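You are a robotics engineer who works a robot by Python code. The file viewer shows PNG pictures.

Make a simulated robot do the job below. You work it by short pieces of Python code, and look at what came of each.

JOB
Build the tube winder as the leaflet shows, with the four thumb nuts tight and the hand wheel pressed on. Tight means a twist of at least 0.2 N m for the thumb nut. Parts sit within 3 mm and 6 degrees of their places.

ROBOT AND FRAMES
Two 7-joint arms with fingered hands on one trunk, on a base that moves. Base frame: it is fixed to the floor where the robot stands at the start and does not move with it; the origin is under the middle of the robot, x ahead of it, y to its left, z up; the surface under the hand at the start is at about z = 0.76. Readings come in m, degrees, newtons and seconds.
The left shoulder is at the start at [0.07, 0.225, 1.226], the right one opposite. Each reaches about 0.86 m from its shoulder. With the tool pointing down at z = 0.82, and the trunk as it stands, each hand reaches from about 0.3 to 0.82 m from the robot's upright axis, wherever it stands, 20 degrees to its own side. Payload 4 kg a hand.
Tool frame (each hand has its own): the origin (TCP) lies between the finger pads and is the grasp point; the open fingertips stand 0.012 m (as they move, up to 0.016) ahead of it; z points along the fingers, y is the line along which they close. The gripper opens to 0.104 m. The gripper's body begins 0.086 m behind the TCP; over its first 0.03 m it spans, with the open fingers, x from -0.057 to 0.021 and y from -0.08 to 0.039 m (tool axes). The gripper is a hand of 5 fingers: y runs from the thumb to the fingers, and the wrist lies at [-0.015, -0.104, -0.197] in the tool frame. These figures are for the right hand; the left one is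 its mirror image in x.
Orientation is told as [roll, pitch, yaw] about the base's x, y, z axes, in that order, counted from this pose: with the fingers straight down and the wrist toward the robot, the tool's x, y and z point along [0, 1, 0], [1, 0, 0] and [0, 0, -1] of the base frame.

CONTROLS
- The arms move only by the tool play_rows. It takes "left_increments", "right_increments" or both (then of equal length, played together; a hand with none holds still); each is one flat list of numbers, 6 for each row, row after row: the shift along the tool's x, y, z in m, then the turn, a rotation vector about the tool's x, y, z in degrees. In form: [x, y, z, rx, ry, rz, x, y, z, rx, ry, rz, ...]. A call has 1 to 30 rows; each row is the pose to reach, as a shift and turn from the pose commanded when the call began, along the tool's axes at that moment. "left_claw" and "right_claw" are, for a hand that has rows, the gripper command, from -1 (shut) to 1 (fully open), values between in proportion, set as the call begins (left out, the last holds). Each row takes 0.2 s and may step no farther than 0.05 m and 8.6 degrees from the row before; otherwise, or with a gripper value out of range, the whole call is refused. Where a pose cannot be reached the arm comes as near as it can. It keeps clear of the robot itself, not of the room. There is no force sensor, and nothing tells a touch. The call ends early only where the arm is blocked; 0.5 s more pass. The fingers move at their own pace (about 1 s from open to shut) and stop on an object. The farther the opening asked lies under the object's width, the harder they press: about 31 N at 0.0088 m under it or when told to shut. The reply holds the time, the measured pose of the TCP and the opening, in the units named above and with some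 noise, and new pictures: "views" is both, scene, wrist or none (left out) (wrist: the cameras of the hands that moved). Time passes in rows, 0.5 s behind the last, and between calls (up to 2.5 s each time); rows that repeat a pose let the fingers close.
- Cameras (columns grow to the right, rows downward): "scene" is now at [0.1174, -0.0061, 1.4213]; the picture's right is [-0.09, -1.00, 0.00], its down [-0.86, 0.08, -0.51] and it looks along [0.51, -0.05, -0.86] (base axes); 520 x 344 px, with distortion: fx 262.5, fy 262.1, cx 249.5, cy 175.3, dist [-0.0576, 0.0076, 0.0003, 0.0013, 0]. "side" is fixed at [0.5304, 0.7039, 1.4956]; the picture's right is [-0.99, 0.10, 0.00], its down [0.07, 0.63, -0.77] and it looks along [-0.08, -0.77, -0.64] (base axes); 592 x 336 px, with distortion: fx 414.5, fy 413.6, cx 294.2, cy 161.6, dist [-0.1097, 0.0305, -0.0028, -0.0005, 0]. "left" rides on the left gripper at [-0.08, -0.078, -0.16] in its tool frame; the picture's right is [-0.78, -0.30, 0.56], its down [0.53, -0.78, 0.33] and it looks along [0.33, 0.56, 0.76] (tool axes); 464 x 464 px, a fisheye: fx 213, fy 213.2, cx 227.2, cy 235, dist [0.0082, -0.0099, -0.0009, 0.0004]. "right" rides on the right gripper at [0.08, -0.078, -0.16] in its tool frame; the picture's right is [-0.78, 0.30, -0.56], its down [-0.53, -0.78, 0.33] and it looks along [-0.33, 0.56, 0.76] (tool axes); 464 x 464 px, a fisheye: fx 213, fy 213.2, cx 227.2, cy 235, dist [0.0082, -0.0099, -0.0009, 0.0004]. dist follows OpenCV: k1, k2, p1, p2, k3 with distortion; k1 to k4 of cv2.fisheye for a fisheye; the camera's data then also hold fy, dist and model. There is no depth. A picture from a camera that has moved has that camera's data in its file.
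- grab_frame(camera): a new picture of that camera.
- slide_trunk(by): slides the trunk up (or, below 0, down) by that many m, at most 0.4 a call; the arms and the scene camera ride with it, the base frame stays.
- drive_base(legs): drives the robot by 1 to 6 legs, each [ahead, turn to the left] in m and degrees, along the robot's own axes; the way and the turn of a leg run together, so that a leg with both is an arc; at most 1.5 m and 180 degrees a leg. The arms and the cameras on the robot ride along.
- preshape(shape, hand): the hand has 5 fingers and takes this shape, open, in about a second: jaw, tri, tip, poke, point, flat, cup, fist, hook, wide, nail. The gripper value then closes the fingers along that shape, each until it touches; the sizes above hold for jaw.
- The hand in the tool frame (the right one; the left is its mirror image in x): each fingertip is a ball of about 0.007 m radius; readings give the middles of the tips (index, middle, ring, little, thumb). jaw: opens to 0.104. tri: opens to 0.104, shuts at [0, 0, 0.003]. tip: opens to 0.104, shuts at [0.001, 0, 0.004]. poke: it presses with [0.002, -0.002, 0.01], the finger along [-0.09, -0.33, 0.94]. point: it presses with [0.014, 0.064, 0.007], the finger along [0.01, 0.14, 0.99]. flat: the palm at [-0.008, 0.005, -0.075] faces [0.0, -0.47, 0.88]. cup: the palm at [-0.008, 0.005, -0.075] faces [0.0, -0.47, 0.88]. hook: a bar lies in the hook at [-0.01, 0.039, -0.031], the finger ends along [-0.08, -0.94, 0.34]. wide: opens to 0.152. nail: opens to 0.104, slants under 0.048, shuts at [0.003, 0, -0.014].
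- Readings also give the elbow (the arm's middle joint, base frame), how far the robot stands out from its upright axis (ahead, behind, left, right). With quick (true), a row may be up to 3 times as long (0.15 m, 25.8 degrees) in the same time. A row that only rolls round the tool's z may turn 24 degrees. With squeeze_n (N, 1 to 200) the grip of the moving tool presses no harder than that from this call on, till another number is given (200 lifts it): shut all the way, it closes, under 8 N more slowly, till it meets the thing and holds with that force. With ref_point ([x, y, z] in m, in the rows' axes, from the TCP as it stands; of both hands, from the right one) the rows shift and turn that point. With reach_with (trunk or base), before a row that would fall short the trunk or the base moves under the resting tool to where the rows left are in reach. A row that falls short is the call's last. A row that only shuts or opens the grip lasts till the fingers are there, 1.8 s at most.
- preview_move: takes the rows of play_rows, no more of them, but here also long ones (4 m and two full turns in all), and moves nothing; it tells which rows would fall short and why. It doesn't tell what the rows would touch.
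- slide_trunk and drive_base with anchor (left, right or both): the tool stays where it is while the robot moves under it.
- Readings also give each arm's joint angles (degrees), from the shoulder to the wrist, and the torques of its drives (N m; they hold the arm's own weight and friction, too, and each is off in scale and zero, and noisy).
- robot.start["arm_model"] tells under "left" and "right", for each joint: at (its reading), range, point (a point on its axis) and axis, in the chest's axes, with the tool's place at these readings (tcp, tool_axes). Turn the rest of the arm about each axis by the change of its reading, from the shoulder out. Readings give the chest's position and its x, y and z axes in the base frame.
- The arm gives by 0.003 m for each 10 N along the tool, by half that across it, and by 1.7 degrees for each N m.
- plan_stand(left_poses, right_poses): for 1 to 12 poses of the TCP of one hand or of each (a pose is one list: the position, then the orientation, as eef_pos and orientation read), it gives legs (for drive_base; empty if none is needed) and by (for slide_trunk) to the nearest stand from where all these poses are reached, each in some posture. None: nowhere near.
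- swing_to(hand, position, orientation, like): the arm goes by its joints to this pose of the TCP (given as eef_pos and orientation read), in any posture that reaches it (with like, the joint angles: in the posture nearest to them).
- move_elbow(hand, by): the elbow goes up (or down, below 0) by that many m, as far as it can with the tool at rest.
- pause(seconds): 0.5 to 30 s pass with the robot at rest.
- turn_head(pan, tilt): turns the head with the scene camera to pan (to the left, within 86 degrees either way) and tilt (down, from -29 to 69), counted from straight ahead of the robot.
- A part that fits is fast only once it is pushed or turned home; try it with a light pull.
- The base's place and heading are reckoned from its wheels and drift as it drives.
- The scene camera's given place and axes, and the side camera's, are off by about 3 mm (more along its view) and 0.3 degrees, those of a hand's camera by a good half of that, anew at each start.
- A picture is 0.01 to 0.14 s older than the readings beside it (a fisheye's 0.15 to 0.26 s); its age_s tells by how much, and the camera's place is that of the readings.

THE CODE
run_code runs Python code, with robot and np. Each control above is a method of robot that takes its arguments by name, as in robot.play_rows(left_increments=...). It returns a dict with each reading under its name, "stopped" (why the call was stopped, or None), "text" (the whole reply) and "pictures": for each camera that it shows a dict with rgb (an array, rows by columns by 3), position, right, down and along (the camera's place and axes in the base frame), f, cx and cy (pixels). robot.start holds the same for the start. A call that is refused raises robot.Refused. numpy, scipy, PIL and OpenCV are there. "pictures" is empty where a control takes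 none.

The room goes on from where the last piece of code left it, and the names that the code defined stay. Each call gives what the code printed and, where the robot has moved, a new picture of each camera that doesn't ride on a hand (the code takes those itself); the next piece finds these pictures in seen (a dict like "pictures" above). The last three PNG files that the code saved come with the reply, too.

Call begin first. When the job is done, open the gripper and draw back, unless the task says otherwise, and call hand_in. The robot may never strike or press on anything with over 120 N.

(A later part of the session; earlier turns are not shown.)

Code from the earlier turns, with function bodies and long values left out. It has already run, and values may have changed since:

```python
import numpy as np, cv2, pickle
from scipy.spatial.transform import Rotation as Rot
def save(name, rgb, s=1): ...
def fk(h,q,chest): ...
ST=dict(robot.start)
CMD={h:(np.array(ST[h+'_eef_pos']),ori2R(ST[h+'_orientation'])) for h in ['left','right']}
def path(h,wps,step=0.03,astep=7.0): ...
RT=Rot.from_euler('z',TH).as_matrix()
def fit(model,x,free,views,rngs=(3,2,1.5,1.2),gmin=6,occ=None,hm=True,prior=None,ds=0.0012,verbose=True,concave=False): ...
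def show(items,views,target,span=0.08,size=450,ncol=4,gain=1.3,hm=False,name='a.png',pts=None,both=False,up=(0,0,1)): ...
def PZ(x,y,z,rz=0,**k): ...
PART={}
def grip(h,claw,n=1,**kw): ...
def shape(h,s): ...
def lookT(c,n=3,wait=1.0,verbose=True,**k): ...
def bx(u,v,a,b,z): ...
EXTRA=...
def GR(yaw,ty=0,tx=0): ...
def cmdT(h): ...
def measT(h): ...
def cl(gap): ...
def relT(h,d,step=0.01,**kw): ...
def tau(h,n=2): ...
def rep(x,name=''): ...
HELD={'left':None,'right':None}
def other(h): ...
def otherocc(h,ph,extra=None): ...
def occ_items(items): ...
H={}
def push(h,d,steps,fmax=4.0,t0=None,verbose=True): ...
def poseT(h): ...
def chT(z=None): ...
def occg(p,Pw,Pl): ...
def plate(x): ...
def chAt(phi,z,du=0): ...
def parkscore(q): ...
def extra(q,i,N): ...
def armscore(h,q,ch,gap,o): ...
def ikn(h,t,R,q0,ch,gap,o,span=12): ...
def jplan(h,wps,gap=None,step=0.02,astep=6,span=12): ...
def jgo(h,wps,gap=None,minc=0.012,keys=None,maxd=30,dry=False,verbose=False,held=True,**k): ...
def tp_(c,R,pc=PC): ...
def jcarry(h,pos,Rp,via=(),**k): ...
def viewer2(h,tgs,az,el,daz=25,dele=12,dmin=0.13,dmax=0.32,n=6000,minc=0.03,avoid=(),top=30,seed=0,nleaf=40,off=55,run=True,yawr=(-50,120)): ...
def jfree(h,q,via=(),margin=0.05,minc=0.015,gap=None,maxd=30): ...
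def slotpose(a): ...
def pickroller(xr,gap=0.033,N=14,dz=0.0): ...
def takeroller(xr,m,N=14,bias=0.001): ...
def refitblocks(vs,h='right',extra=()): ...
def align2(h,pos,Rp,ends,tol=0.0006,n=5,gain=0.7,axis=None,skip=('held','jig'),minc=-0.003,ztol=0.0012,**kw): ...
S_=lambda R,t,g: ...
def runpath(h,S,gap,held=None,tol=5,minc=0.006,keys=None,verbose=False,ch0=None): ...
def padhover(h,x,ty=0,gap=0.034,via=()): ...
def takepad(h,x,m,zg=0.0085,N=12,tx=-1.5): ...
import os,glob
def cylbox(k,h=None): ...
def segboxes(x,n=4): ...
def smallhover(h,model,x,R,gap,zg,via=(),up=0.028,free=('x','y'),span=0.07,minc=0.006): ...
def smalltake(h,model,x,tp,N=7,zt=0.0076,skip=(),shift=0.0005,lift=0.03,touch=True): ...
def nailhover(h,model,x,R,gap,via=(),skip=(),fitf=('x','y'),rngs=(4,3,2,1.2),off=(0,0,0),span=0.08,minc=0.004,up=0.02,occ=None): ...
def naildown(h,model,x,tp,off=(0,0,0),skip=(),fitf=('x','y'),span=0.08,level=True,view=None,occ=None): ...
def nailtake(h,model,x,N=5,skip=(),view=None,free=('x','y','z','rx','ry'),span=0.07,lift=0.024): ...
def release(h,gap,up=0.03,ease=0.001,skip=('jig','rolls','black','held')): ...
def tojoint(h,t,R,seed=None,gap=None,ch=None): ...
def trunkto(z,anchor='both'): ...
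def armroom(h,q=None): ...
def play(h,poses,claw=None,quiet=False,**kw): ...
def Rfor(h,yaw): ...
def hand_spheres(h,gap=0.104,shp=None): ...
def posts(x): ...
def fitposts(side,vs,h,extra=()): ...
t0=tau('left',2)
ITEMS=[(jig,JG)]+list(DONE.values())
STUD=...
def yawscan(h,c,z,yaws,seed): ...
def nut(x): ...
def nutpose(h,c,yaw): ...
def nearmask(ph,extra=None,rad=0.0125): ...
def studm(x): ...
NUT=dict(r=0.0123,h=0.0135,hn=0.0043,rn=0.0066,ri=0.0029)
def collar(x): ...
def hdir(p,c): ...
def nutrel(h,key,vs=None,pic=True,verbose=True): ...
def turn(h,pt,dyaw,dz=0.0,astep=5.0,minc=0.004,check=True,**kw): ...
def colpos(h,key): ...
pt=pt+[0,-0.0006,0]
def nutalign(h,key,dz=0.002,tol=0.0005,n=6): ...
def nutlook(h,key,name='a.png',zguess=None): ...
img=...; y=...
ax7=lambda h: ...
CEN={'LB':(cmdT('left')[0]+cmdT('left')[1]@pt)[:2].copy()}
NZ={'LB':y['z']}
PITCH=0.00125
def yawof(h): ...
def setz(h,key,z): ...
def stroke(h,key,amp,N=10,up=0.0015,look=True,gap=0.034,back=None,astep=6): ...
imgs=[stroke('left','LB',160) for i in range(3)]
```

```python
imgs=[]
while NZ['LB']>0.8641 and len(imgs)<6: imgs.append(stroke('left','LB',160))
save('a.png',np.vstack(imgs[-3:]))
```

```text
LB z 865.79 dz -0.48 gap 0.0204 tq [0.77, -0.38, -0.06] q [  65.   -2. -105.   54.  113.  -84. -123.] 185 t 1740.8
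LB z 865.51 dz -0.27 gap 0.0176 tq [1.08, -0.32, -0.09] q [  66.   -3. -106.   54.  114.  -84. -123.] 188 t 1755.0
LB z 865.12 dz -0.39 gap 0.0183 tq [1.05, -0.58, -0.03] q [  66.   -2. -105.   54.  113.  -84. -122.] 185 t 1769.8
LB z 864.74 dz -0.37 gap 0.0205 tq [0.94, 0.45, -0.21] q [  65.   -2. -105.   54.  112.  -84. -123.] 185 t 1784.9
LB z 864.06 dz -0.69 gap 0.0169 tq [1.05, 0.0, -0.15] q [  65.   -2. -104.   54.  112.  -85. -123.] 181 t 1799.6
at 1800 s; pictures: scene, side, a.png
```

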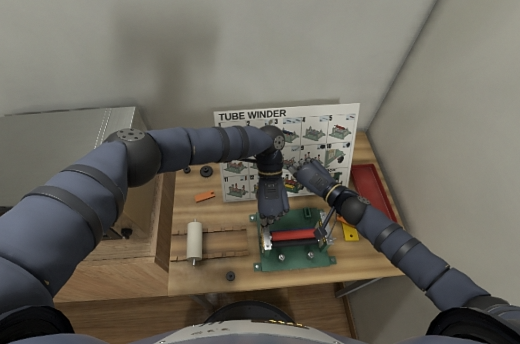

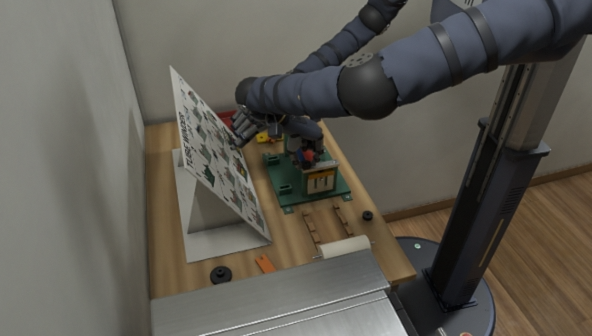

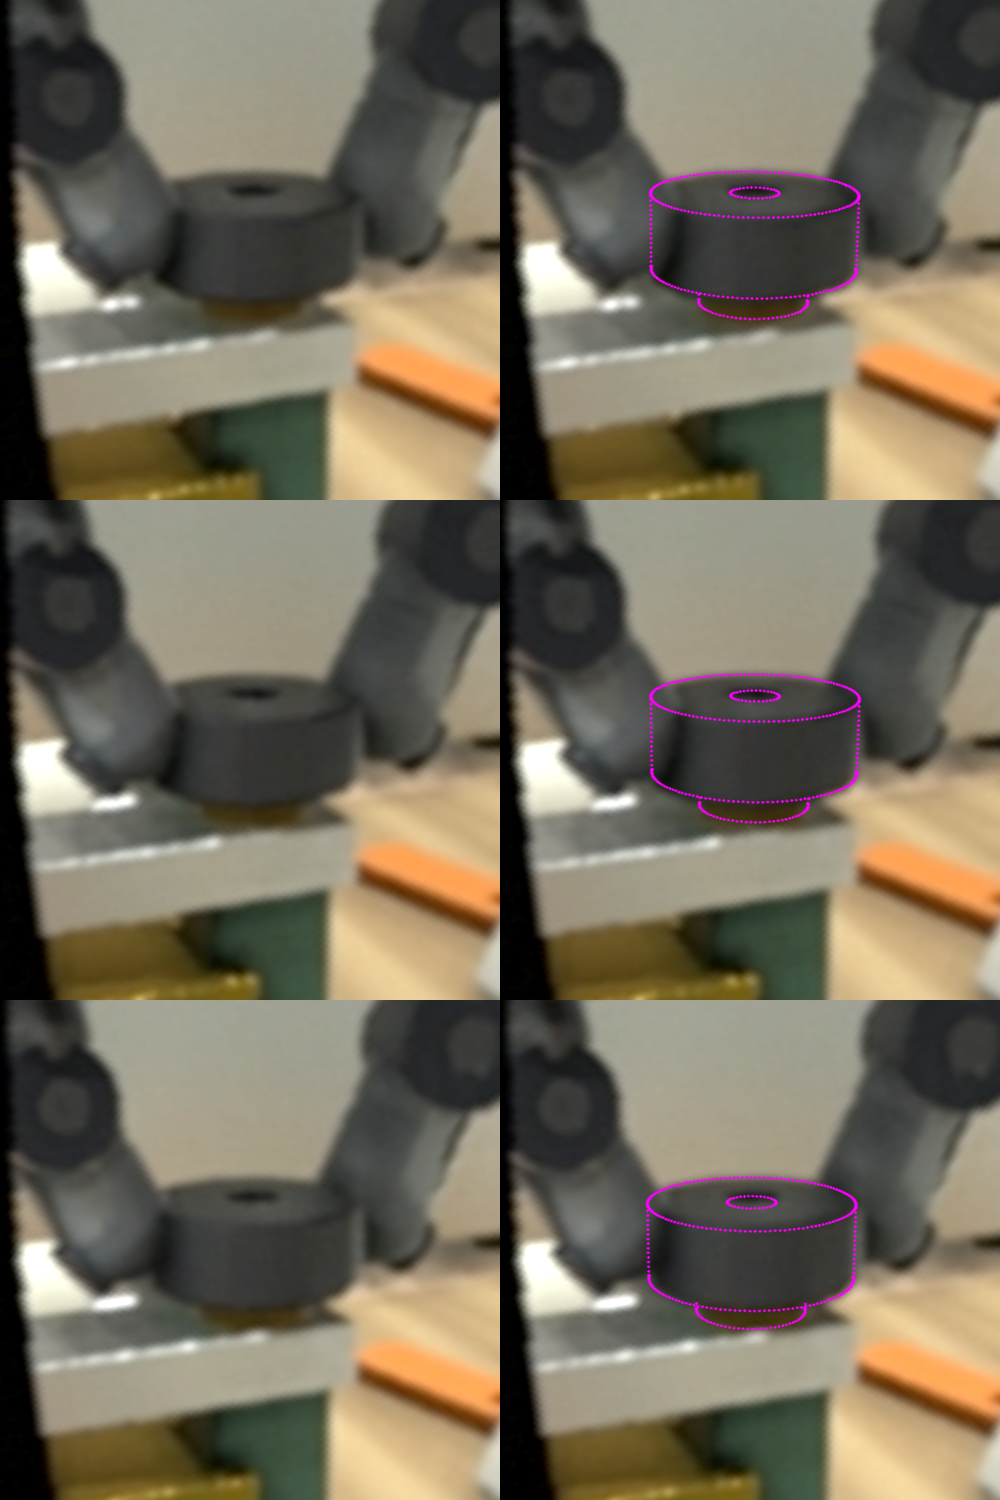

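```python
def letgo(h,yaw,up=0.04):
    grip(h,cl(0.036),1,quiet=True); H[h]=None; HELD[h]=None
    relT(h,[0,0,up],step=0.01,minc=-0.02,skip=('jig',),quiet=True)
    d=(yaw-yawof(h)+(0 if abs(yawof(h))<175 else (360 if (h=='left')==(yawof(h)>0) else 0)*(1 if h=='left' else -1)))
    if h=='left' and yawof(h)>90: d=yaw-(yawof(h)-360)
    elif h=='right' and yawof(h)<-90: d=yaw-(yawof(h)+360)
    else: d=yaw-yawof(h)
    if abs(d)>1: turn(h,pt*[1 if h=='left' else -1,1,1],d,astep=8)
letgo('left',-70); EXTRA['jig'].append(bx(STUD['LB'][0],STUD['LB'][1],0.0123,0.0123,0.878))
n=PART['nut1'][1]; xn=PZ(n['x'],n['y'],0.761,**NUT)
xn,tp,p=smallhover('left',nut,xn,GR(-80),0.037,0.0082,via=[tp_([0.33,-0.03,0.92],GR(-75))])
```

```text
path clearance mm {'table': (29, 9), 'jig': (32, 1), 'nut1': (23, 9)}
  end q [  41.   41. -106.  109.   17.  -29.   25.] elbow [0.29  0.369 1.148] ik 0.0
left at [ 0.29  -0.008  0.801] [  0.  -0. -80.] q [39.5, 41.7, -104.4, 109.3, 18.2, -29.0, 22.4] chest 1.3491 {'table': 29, 'nut1': 23}
loc left 49 med 0.053 d [-1.1  -0.03  0.09] [-0.08 -0.07 -0.02] tool-cmd(T) mm [0.51 0.51 0.42] [0.01 0.14 0.28]
[[295.8 -33.6 796.1]
 [286.7  19.1 797.9]]
fit n 102 med 0.15 x=290.00(0.17) y=-7.28(0.16)
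at 1809 s; pictures: scene, side, a.png
```

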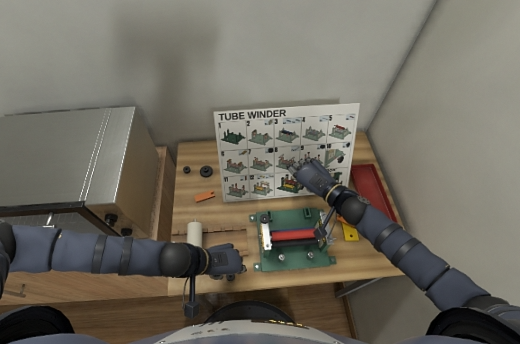

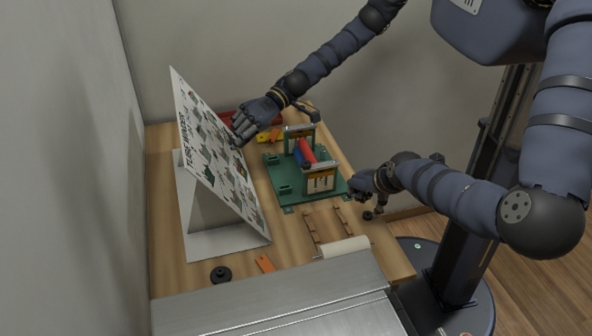

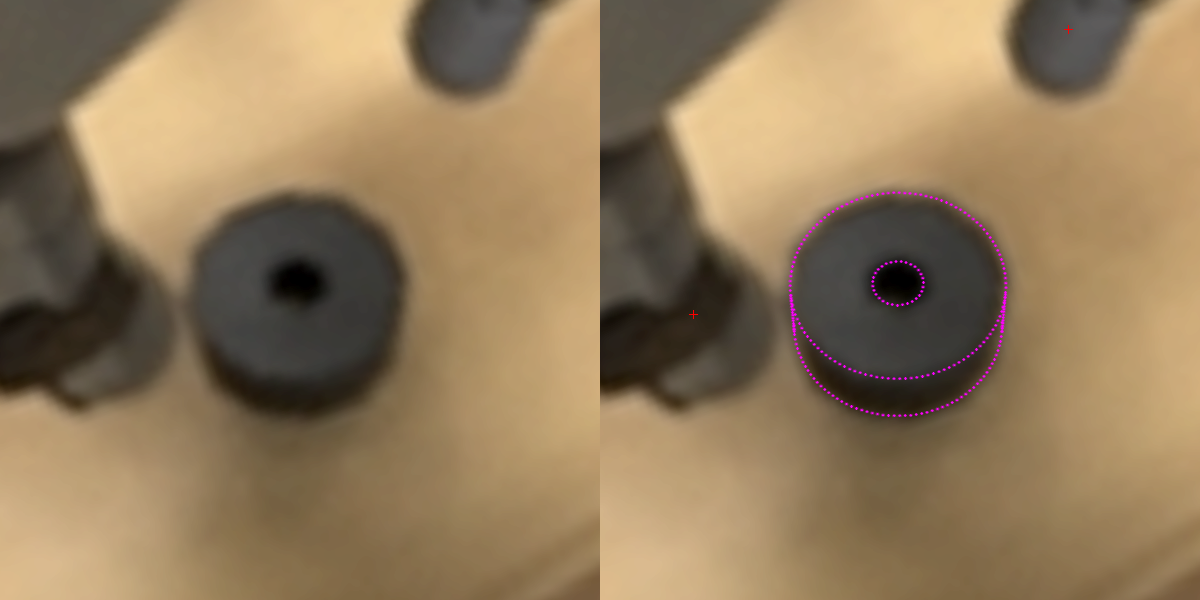

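```python
y=smalltake('left',nut,xn,tp,N=7,zt=0.0088,skip=('nut1',),touch=False); EXTRA.pop('nut1')
assert ST['left_finger_gap']>0.014
os.replace('a.png','b.png')
c=STUD['LF']+[0,0,0.015]
av=[nutpose('left',STUD['LF']-[0,0,0.01],a)[0] for a in (-185,-150,-110,-70,-15,-40)]
q=viewer2('right',[STUD['LF']+[0,0,-0.004],STUD['LF']+[0,0,0.006]],-95,8,daz=20,dele=7,dmax=0.28,avoid=av,n=12000,minc=0.025)
jgo('left',[nutpose('left',[0.295,-0.02,0.90],-70)[0],nutpose('left',c+[0,0,0.03],-40)[0],nutpose('left',c,-22)[0]],step=0.03,astep=8,minc=0.008)
d,vs=nutrel('left','LF')
```

```text
loc left 38 med 0.039 d [-0.64 -0.08  0.08] [-0.07 -0.02  0.  ] tool-cmd(T) mm [ 0.59 -0.7   0.71] [ 0.21 -0.15 -0.09]
fit n 90 med 0.3 x=290.04(0.20) y=-7.56(0.24)
miss [-0.1  0.9 -0.3] [[294.6 -35.4 773. ]
 [285.8  17.4 773.2]]
left pos [0.2877 0.0419 0.7732] ori [  0.3  -1.8 -70.5] err mm [-0.9  1.3  0. ] deg [ 0.3 -0.2 -0. ] gap 0.0178 q [35.9, 40.6, -103.3, 103.4, 15.3, -23.3, 21.9] elb [0.2108, 0.407, 1.1341] t 1814.7
loc left 39 med 0.045 d [-0.17 -0.16 -0.2 ] [ 0.01 -0.01 -0.  ] tool-cmd(T) mm [ 0.2   0.56 -0.03] [ 0.2  -0.17 -0.19]
fit n 72 med 0.3 x=290.27(0.26) y=-4.42(0.30)
[[291.2 -22.5 770.3]
 [286.3  13.1 768.6]]
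loc left 43 med 0.034 d [ 0.33 -0.41 -0.2 ] [ 0.01 -0.02  0.03] tool-cmd(T) mm [ 0.74 -0.57  0.24] [ 0.17 -0.19 -0.14]
gap 0.0192
viewer d 0.136 az -104 el 12 at [ 0.495 -0.185  0.863] [-36. -27.  73.] [  9.  40. -50.  91. -30.   8.  28.]
path clearance mm {'leaf': (22, 0), 'jig': (29, 0)}
right at [ 0.495 -0.185  0.863] [-36.1 -27.2  72.7] q [9.5, 39.9, -50.2, 91.7, -30.5, 7.5, 29.4] chest 1.3491 {}
path clearance mm {'table': (31, 0), 'jig': (15, 10)}
  end q [ 25.  17. -83. 115.  -9. -86.  68.] elbow [0.248 0.248 1.058] ik 0.0
left at [ 0.344 -0.115  0.901] [  0.2  -1.8 -22. ] q [21.5, 17.0, -79.9, 115.1, -11.0, -85.1, 65.5] chest 1.3498 {'jig': 14}
  sideways mm [0.15 0.29] cross 0.79 nut-stud [ 0.29 -0.04 14.47] pred [ 0.2  0.4 15.2] bar [-1.   0.5] stud [ 0.8 -0.2]
at 1823 s; pictures: scene, side, b.png, a.png
```

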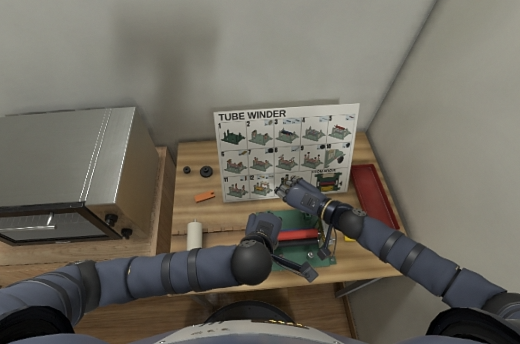

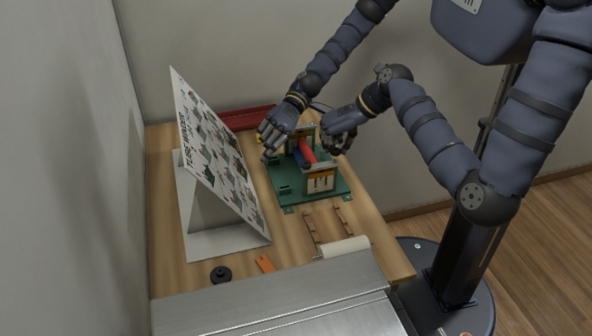

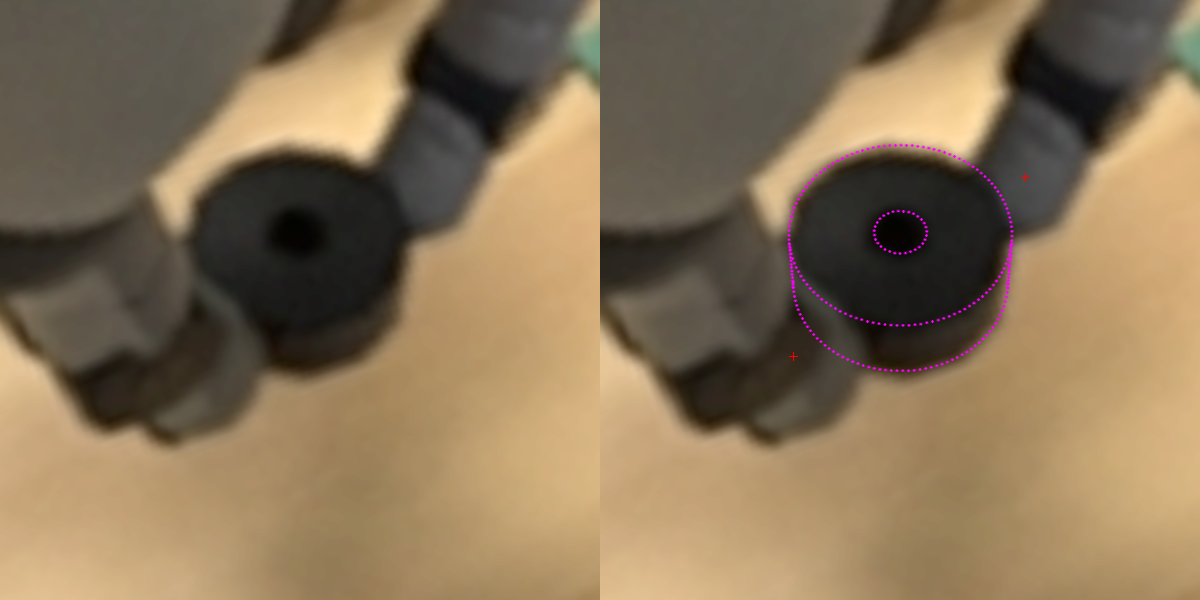

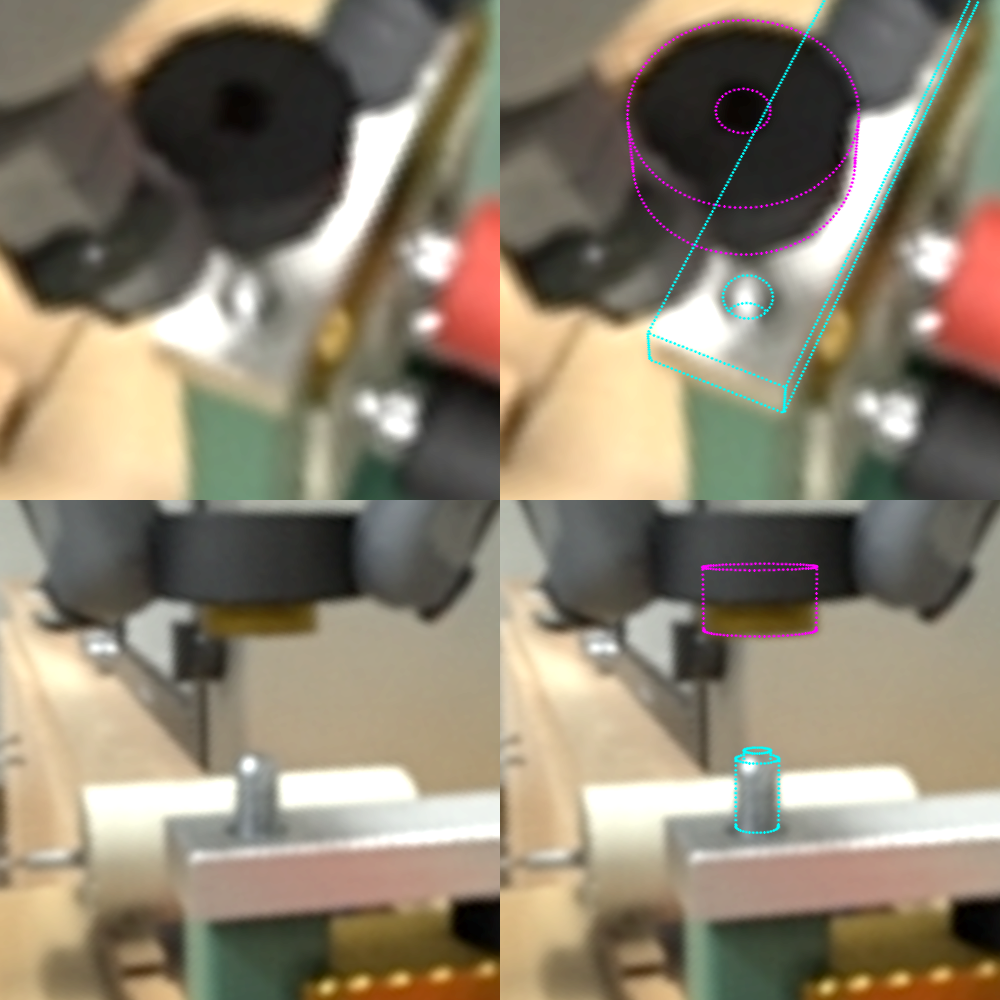

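```python
PITCH=0.001
def nutstart(h,key,amp=160):
    ok=nutalign(h,key); assert ok
    t0=tau(h,2); ok,tot=push(h,[0,0,-1],[0.001,0.001,0.001,0.0015,0.0015,0.001,0.001,0.0007,0.0007,0.0007,0.0007],fmax=2.5,t0=t0)
    y,img=nutlook(h,key,'a.png'); rep(y); imgs=[img]
    assert y['z']<0.8705, 'not over the stud'
    CEN[key]=(cmdT(h)[0]+cmdT(h)[1]@pt)[:2].copy(); print('centre',CEN[key],STUD[key])
    grip(h,-1,1,squeeze_n=10,quiet=True)
    turn(h,pt,-amp,dz=-0.0003)
    y,img=nutlook(h,key,None,y['z']); rep(y); NZ[key]=y['z']; save('a.png',np.vstack(imgs+[img]))
print(H['left'][2][0],pt)
nutstart('left','LF',158)
```

```text
[ 0.0012 -0.0028  0.0121] [-0.0003 -0.0022  0.0131]
  sideways mm [0.12 0.28] cross 0.79 nut-stud [ 0.29 -0.01 14.49] pred [ 0.2  0.4 15.3] bar [-1.   0.5] stud [ 0.8 -0.2]
  sideways mm [0.02 0.48] cross 0.78 nut-stud [0.56 0.23 2.35] pred [ 0.3 -0.1  3.3] bar [-0.5  0.1] stud [ 0.8 -0.1]
  sideways mm [-0.56 -0.47] cross 0.79 nut-stud [-0.37  0.45  2.14] pred [-0.5 -0.   3.1] bar [-0.7  0. ] stud [ 0.8 -0.1]
  sideways mm [-0.63 -0.11] cross 0.79 nut-stud [0.06 0.71 1.05] pred [-0.5 -0.1  1.9] bar [-0.5  0.1] stud [ 0.8 -0.1]
  sideways mm [ 0.19 -0.09] cross 0.78 nut-stud [-0.16 -0.28  2.12] pred [-0.5 -1.2  2.9] bar [-0.6 -0.1] stud [ 0.8 -0.1]
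  1.0 mm F [0.  0.1 0.3] lag [-0.  -0.4 -0.1] gap 0.0186
  2.0 mm F [-0.2 -0.   0. ] lag [ 0.3 -0.8 -0.2] gap 0.0186
  3.0 mm F [-0.  -0.  -0.2] lag [-0.1 -0.7  0.3] gap 0.0186
  4.5 mm F [-0.4 -0.2  0.5] lag [ 1.  -0.6  0.2] gap 0.0187
  6.0 mm F [0.  0.1 0.1] lag [0.7 0.  1.6] gap 0.0187
  7.0 mm F [-0.3 -0.   0.2] lag [-0.7 -0.5  0.2] gap 0.0187
  8.0 mm F [-0.8 -0.1 -0.5] lag [-0.6 -0.3 -0.2] gap 0.0201
  8.7 mm F [-0.7 -0.3 -1.8] lag [-0.5 -0.3  0. ] gap 0.02
  9.4 mm F [-0.  -0.5 -2.6] lag [-1.4 -0.1  1.9] gap 0.0191
 at [ 342.74 -113.49  867.81] rpy [-0.02 -0.5   0.  ]
centre [ 0.3416 -0.1157] [ 0.342  -0.1132  0.8735]
 at [ 342.73 -113.58  867.45] rpy [1.04 0.88 0.01]
at 1849 s; pictures: scene, side, a.png
```

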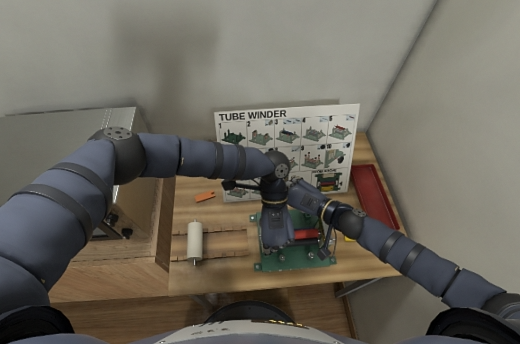

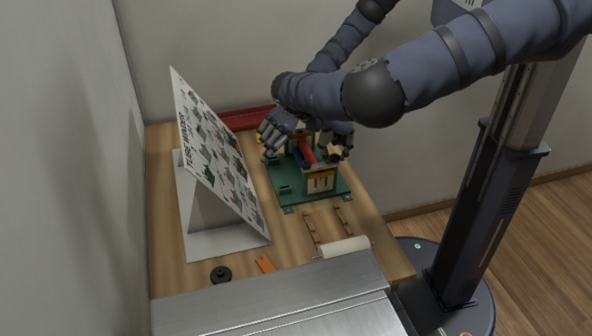

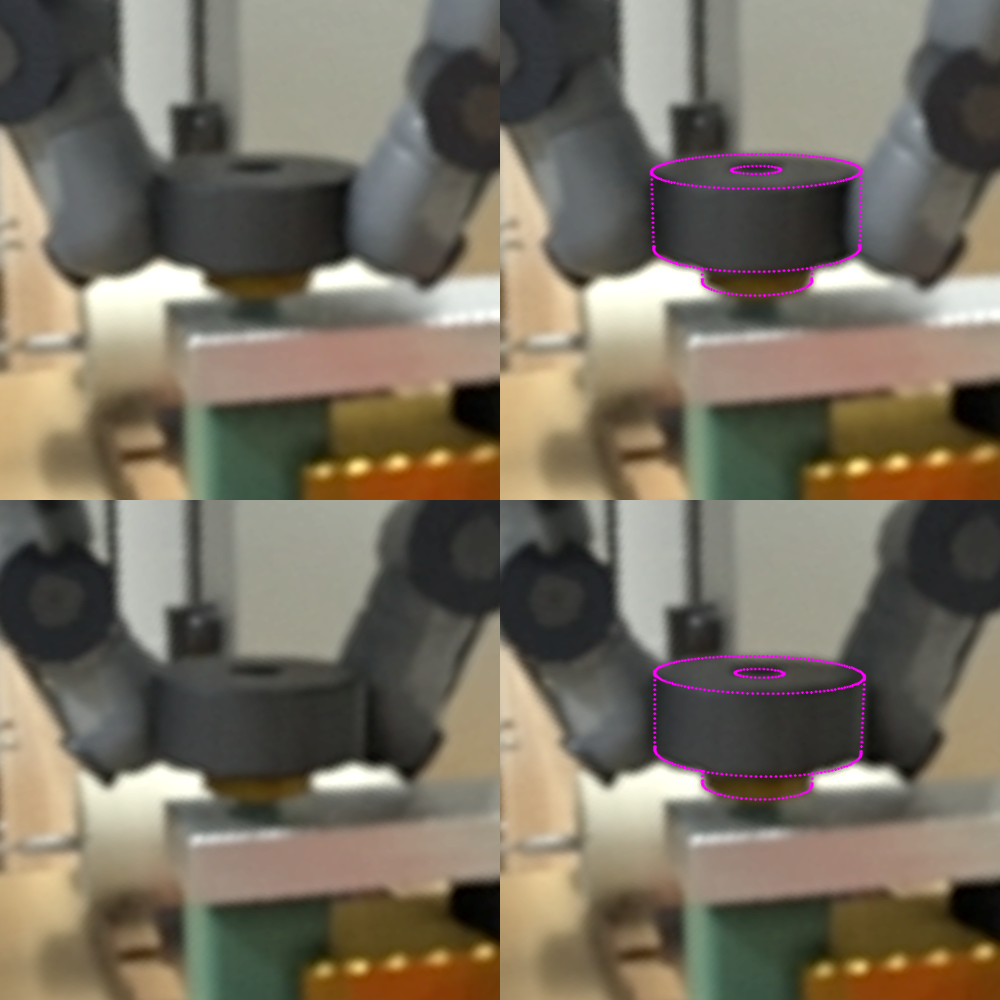

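```python
CEN['LF']=np.array([0.3422,-0.1136]); imgs=[]
while NZ['LF']>0.8640 and len(imgs)<10: imgs.append(stroke('left','LF',158))
save('a.png',np.vstack(imgs[-3:]))
```

```text
LF z 866.84 dz -0.61 gap 0.0166 tq [0.78, 0.01, -0.11] q [  68.    1. -113.   73.  115.  -72. -111.] 187 t 1863.5
LF z 866.41 dz -0.44 gap 0.0205 tq [0.73, -0.28, -0.05] q [  68.    2. -112.   73.  114.  -72. -111.] 184 t 1878.4
LF z 865.99 dz -0.42 gap 0.0209 tq [0.34, -0.07, -0.15] q [  68.    1. -112.   73.  114.  -72. -111.] 185 t 1892.8
LF z 865.68 dz -0.31 gap 0.0194 tq [0.36, 0.24, -0.2] q [  68.    1. -112.   73.  114.  -72. -112.] 185 t 1907.1
LF z 865.33 dz -0.35 gap 0.0171 tq [0.79, 0.99, -0.32] q [  68.    1. -112.   73.  115.  -73. -111.] 184 t 1921.8
LF z 864.79 dz -0.54 gap 0.0163 tq [0.56, 0.55, -0.18] q [  68.    1. -112.   72.  115.  -72. -112.] 185 t 1936.0
LF z 864.64 dz -0.15 gap 0.0193 tq [0.48, 0.65, -0.21] q [  68.    1. -112.   73.  115.  -72. -112.] 185 t 1950.4
LF z 864.04 dz -0.6 gap 0.02 tq [0.63, 0.09, -0.19] q [  68.    1. -113.   73.  115.  -72. -112.] 187 t 1965.2
LF z 863.67 dz -0.37 gap 0.0148 tq [-0.69, -3.1, 0.36] q [  68.    1. -112.   72.  115.  -72. -112.] 187 t 1980.0
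at 1980 s; pictures: scene, side, a.png
```

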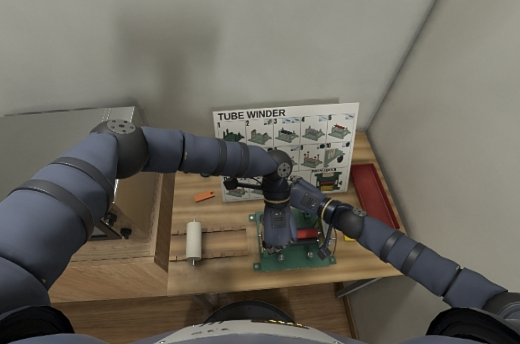

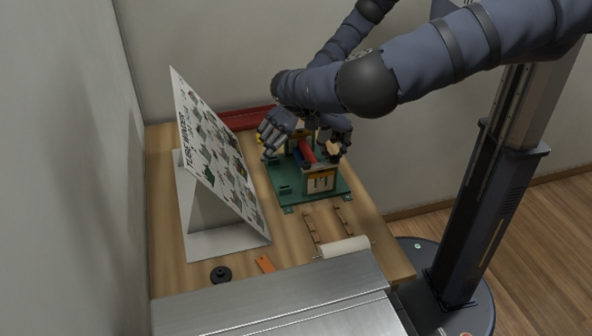

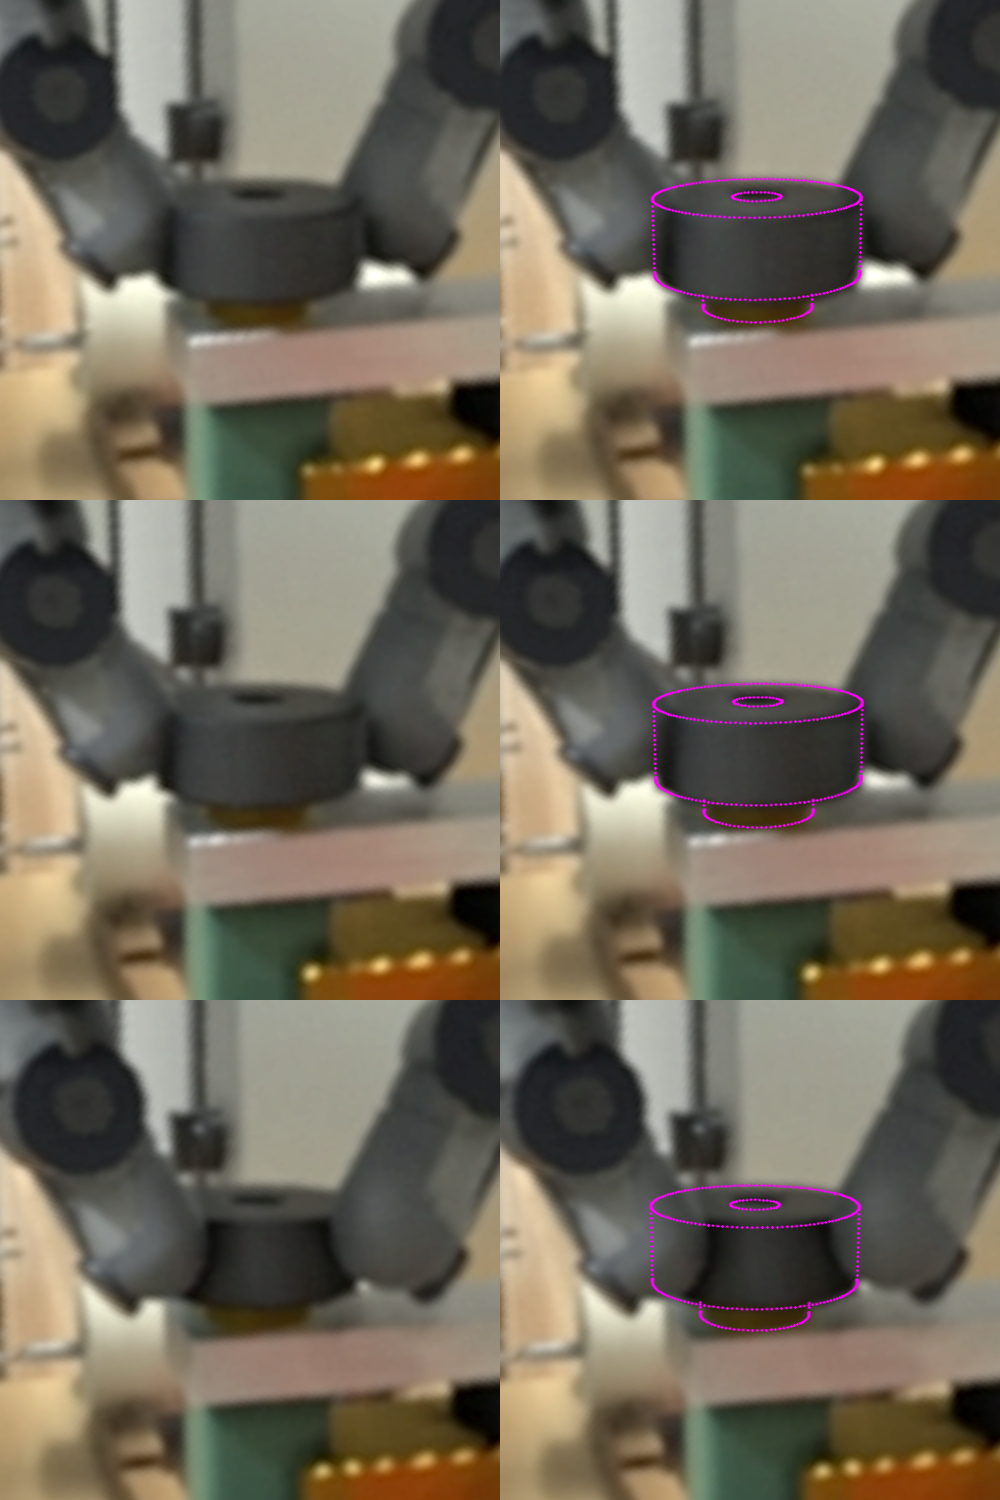

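```python
letgo('left',-25,0.035); EXTRA['jig'].append(bx(STUD['LF'][0],STUD['LF'][1],0.0123,0.0123,0.878))
shape('left','tri'); grip('left',cl(0.036),2); print(np.round(np.array(ST['left_fingertips'])*1000,1))
def wristM(h,dt,c):
    "moment that the hand exerts, along the line from the wrist to c, as a twist about the upright axis; and the side force"
    p,R,pts,ax=fk(h,np.array(ST[h+'_joint angles']),chT()); M=np.linalg.solve(ax[4:],dt[4:]); r=c-pts[5]; L=np.linalg.norm(r); r=r/L
    return M@r/r[2],np.cross(M,r)/L
y,img=nutlook('left','LF',zguess=0.8637); rep(y)
y,img=nutlook('left','LB','b.png',zguess=0.8641); rep(y)
print(np.round(fk('left',np.array(ST['left_joint angles']),chT())[2][4:],4))
```

```text
left pos [ 0.3614 -0.0538  0.9129] ori [  0.1  -1.7 -15.1] err mm [ 1.3  1.6 -0.4] deg [-0.1  0.1  0.3] gap 0.0369 q [33.6, 18.8, -89.6, 117.6, -3.1, -86.5, 73.2] elb [0.2431, 0.2982, 1.0841] t 1990.3
[[ -8.7  25.    4.1]
 [  8.9  25.7   2.7]
 [ 24.4  -7.6 -55.4]
 [ 35.4  -7.6 -61.7]
 [ -0.3 -25.1   1.9]]
 at [ 342.55 -114.11  864.07] rpy [-0.25 -0.44  0.  ]
 at [ 414.03 -112.87  862.13] rpy [-4.97  6.06 -0.26]
[[ 0.285   0.1514  1.0794]
 [ 0.2508 -0.0549  1.1069]
 [ 0.282  -0.0692  1.064 ]]
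at 1992 s; pictures: scene, side, a.png, b.png
```

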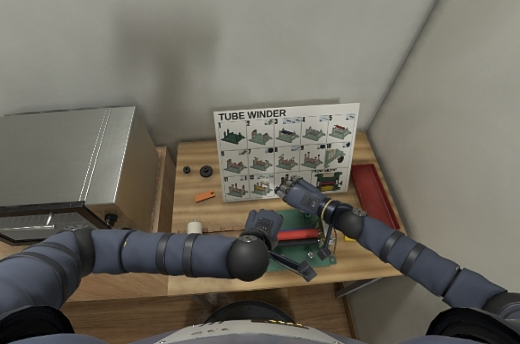

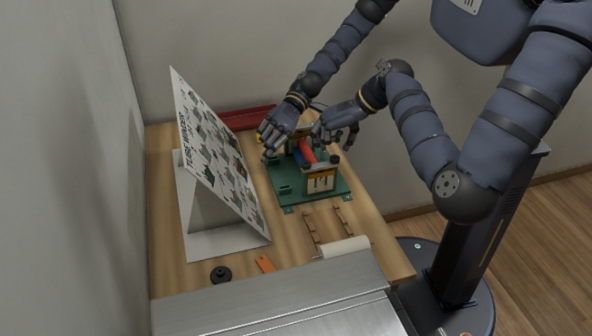

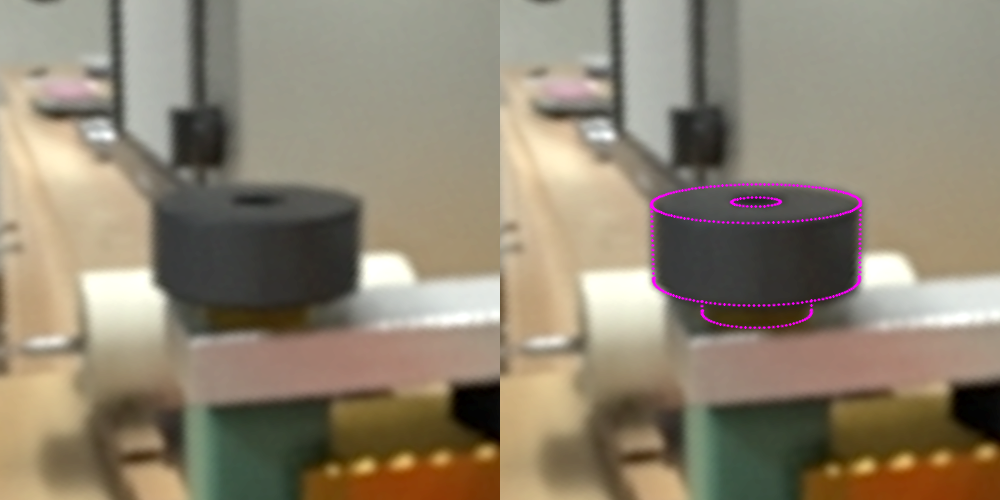

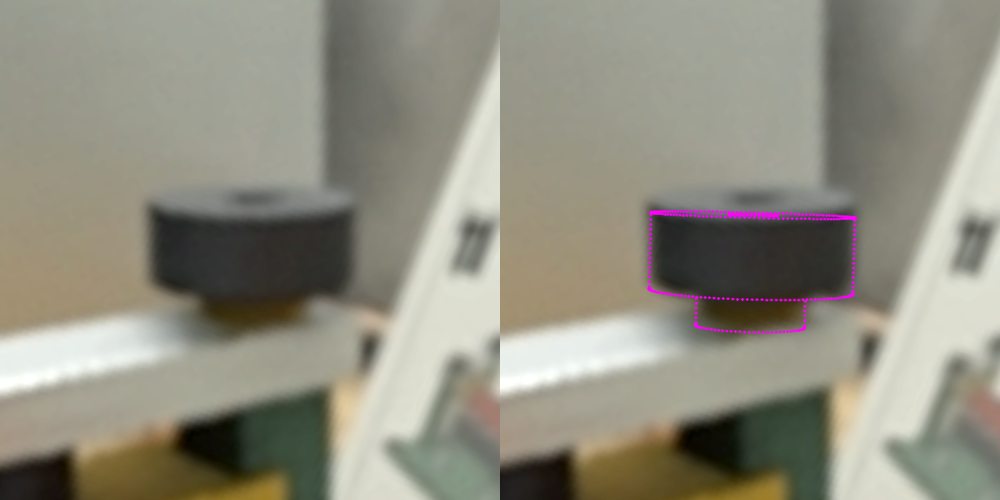

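```python
PT3=np.array([0.0,-0.003,0.0131]); TW={}
def tighten(h,key,N=22,n=8,st=5,target=0.42,up=0.0012,gap=0.038,base=None):
    global pt
    ptk=pt; pt=PT3
    try:
        grip(h,cl(gap),1,quiet=True); t,R=cmdT(h); c=t+R@pt
        if np.hypot(*(c[:2]-CEN[key]))>0.002: relT(h,np.r_[CEN[key]-c[:2],0],minc=0.004,quiet=True)
        setz(h,key,NZ[key]+up); cz=np.r_[CEN[key],NZ[key]+0.009]
        if base is None:
            turn(h,pt,4); turn(h,pt,-4); base=[tau(h,2)]
            for i in range(n): turn(h,pt,-st); base.append(tau(h,2))
            turn(h,pt,n*st+4,astep=8); turn(h,pt,-4)
        grip(h,-1,1,squeeze_n=6,quiet=True); grip(h,-1,2,squeeze_n=N,quiet=True); out=[]; k=0
        for i in range(n+1):
            if i: turn(h,pt,-st); k=i
            M,F=wristM(h,tau(h,2)-base[i],cz); out.append(-M)
            print('  %3d deg twist %.2f side'%(i*st,-M),np.round(F,1),'gap',ST[h+'_finger_gap'],'x',np.round(np.array(ST[h+'_fingertips'])[[0,1,4],0]*1000,1))
            if i and -M>target: break
        y,img=nutlook(h,key,'a.png',NZ[key]); print('z',round(y['z']*1000,2))
        grip(h,cl(gap),2,quiet=True); turn(h,pt,k*st+4,astep=8); turn(h,pt,-4)
        TW.setdefault(key,[]).append(np.round(out,2)); return base
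    finally: pt=ptk
NZ['LF']=0.8638
baseLF=tighten('left','LF')
```

```text
0 deg twist 0.05 side [-1.2  1.5 -1. ] gap 0.0132 x [-9.1  8.4 -1.4]
    5 deg twist 0.04 side [-0.5  1.5 -0.7] gap 0.0132 x [-9.4  8.4 -1.4]
   10 deg twist 0.10 side [-1.7 -1.  -0.3] gap 0.0124 x [-9.4  8.5  0.6]
   15 deg twist 0.16 side [-2.1 -1.3 -0.2] gap 0.0124 x [-9.4  9.3  0.5]
   20 deg twist 0.09 side [ 0.3 -1.1  0.6] gap 0.0126 x [-8.   9.5 -1.5]
   25 deg twist 0.17 side [ 0.6 -1.1  0.7] gap 0.0133 x [-8.  11.1  3. ]
   30 deg twist 0.23 side [ 1.3 -4.1  2.3] gap 0.0132 x [-8.  10.5  2.2]
   35 deg twist 0.23 side [ 0.6 -5.3  2.8] gap 0.012 x [-10.5  10.1  -0.3]
   40 deg twist 0.23 side [-0.6 -3.9  2. ] gap 0.0124 x [-7.3 10.  -0.5]
z 863.44
at 2035 s; pictures: scene, side, a.png
```

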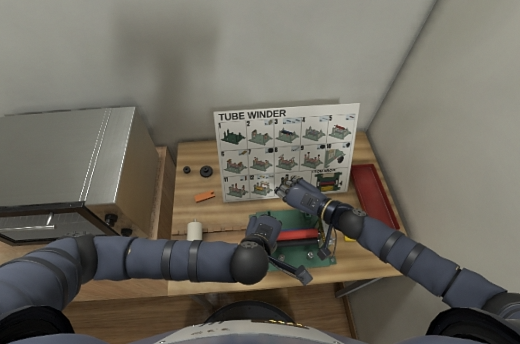

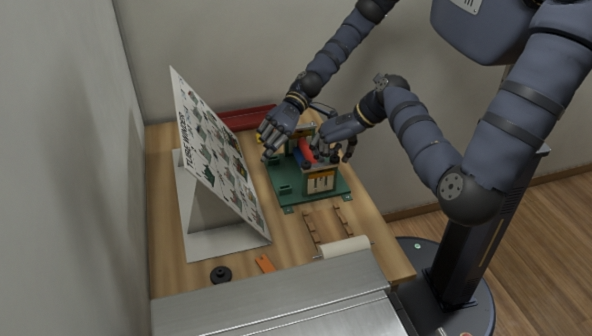

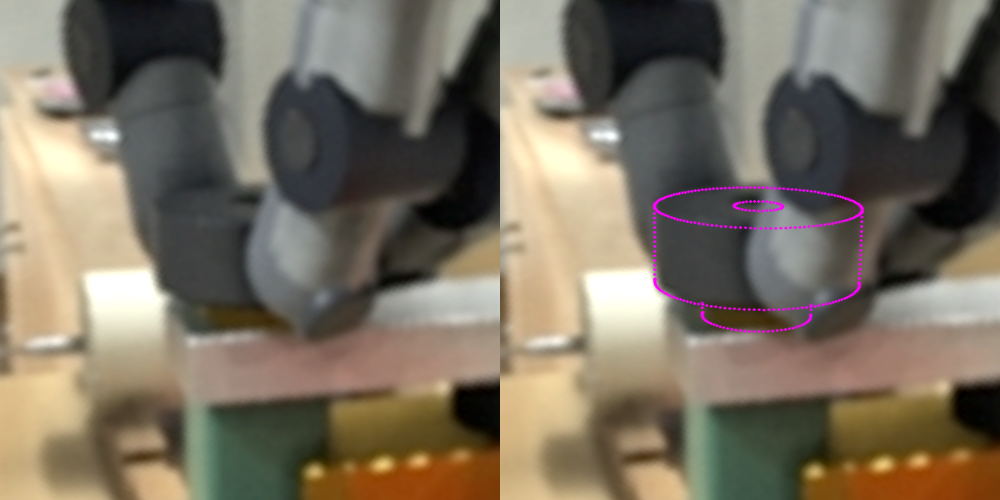

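```python
NZ['LF']=0.8637
baseLF=tighten('left','LF',N=31,base=baseLF,up=0.0016)
```

```text
0 deg twist 0.00 side [ 1.5  2.9 -0.2] gap 0.0107 x [-6.3 10.   0.3]
    5 deg twist 0.03 side [3.2 3.1 0.4] gap 0.0108 x [-6.3 10.1 -0.2]
   10 deg twist 0.15 side [2.7 1.8 0.5] gap 0.011 x [-4.6 10.1 -0.7]
   15 deg twist 0.31 side [4.6 2.1 0.9] gap 0.0117 x [-4.6 10.1  0.7]
   20 deg twist 0.32 side [4.1 2.4 0.4] gap 0.0117 x [-4.6 10.1 -0.7]
   25 deg twist 0.38 side [4.4 1.9 0.5] gap 0.0118 x [-4.6 10.1 -1.3]
   30 deg twist 0.39 side [3.6 1.9 0. ] gap 0.0122 x [-4.6 10.1 -1.3]
   35 deg twist 0.38 side [4.9 1.7 0.2] gap 0.0122 x [-4.6 10.1 -1.3]
   40 deg twist 0.30 side [5.6 1.  0.5] gap 0.0104 x [-9.9 10.  -0.7]
z 863.29
at 2057 s; pictures: scene, side, a.png
```

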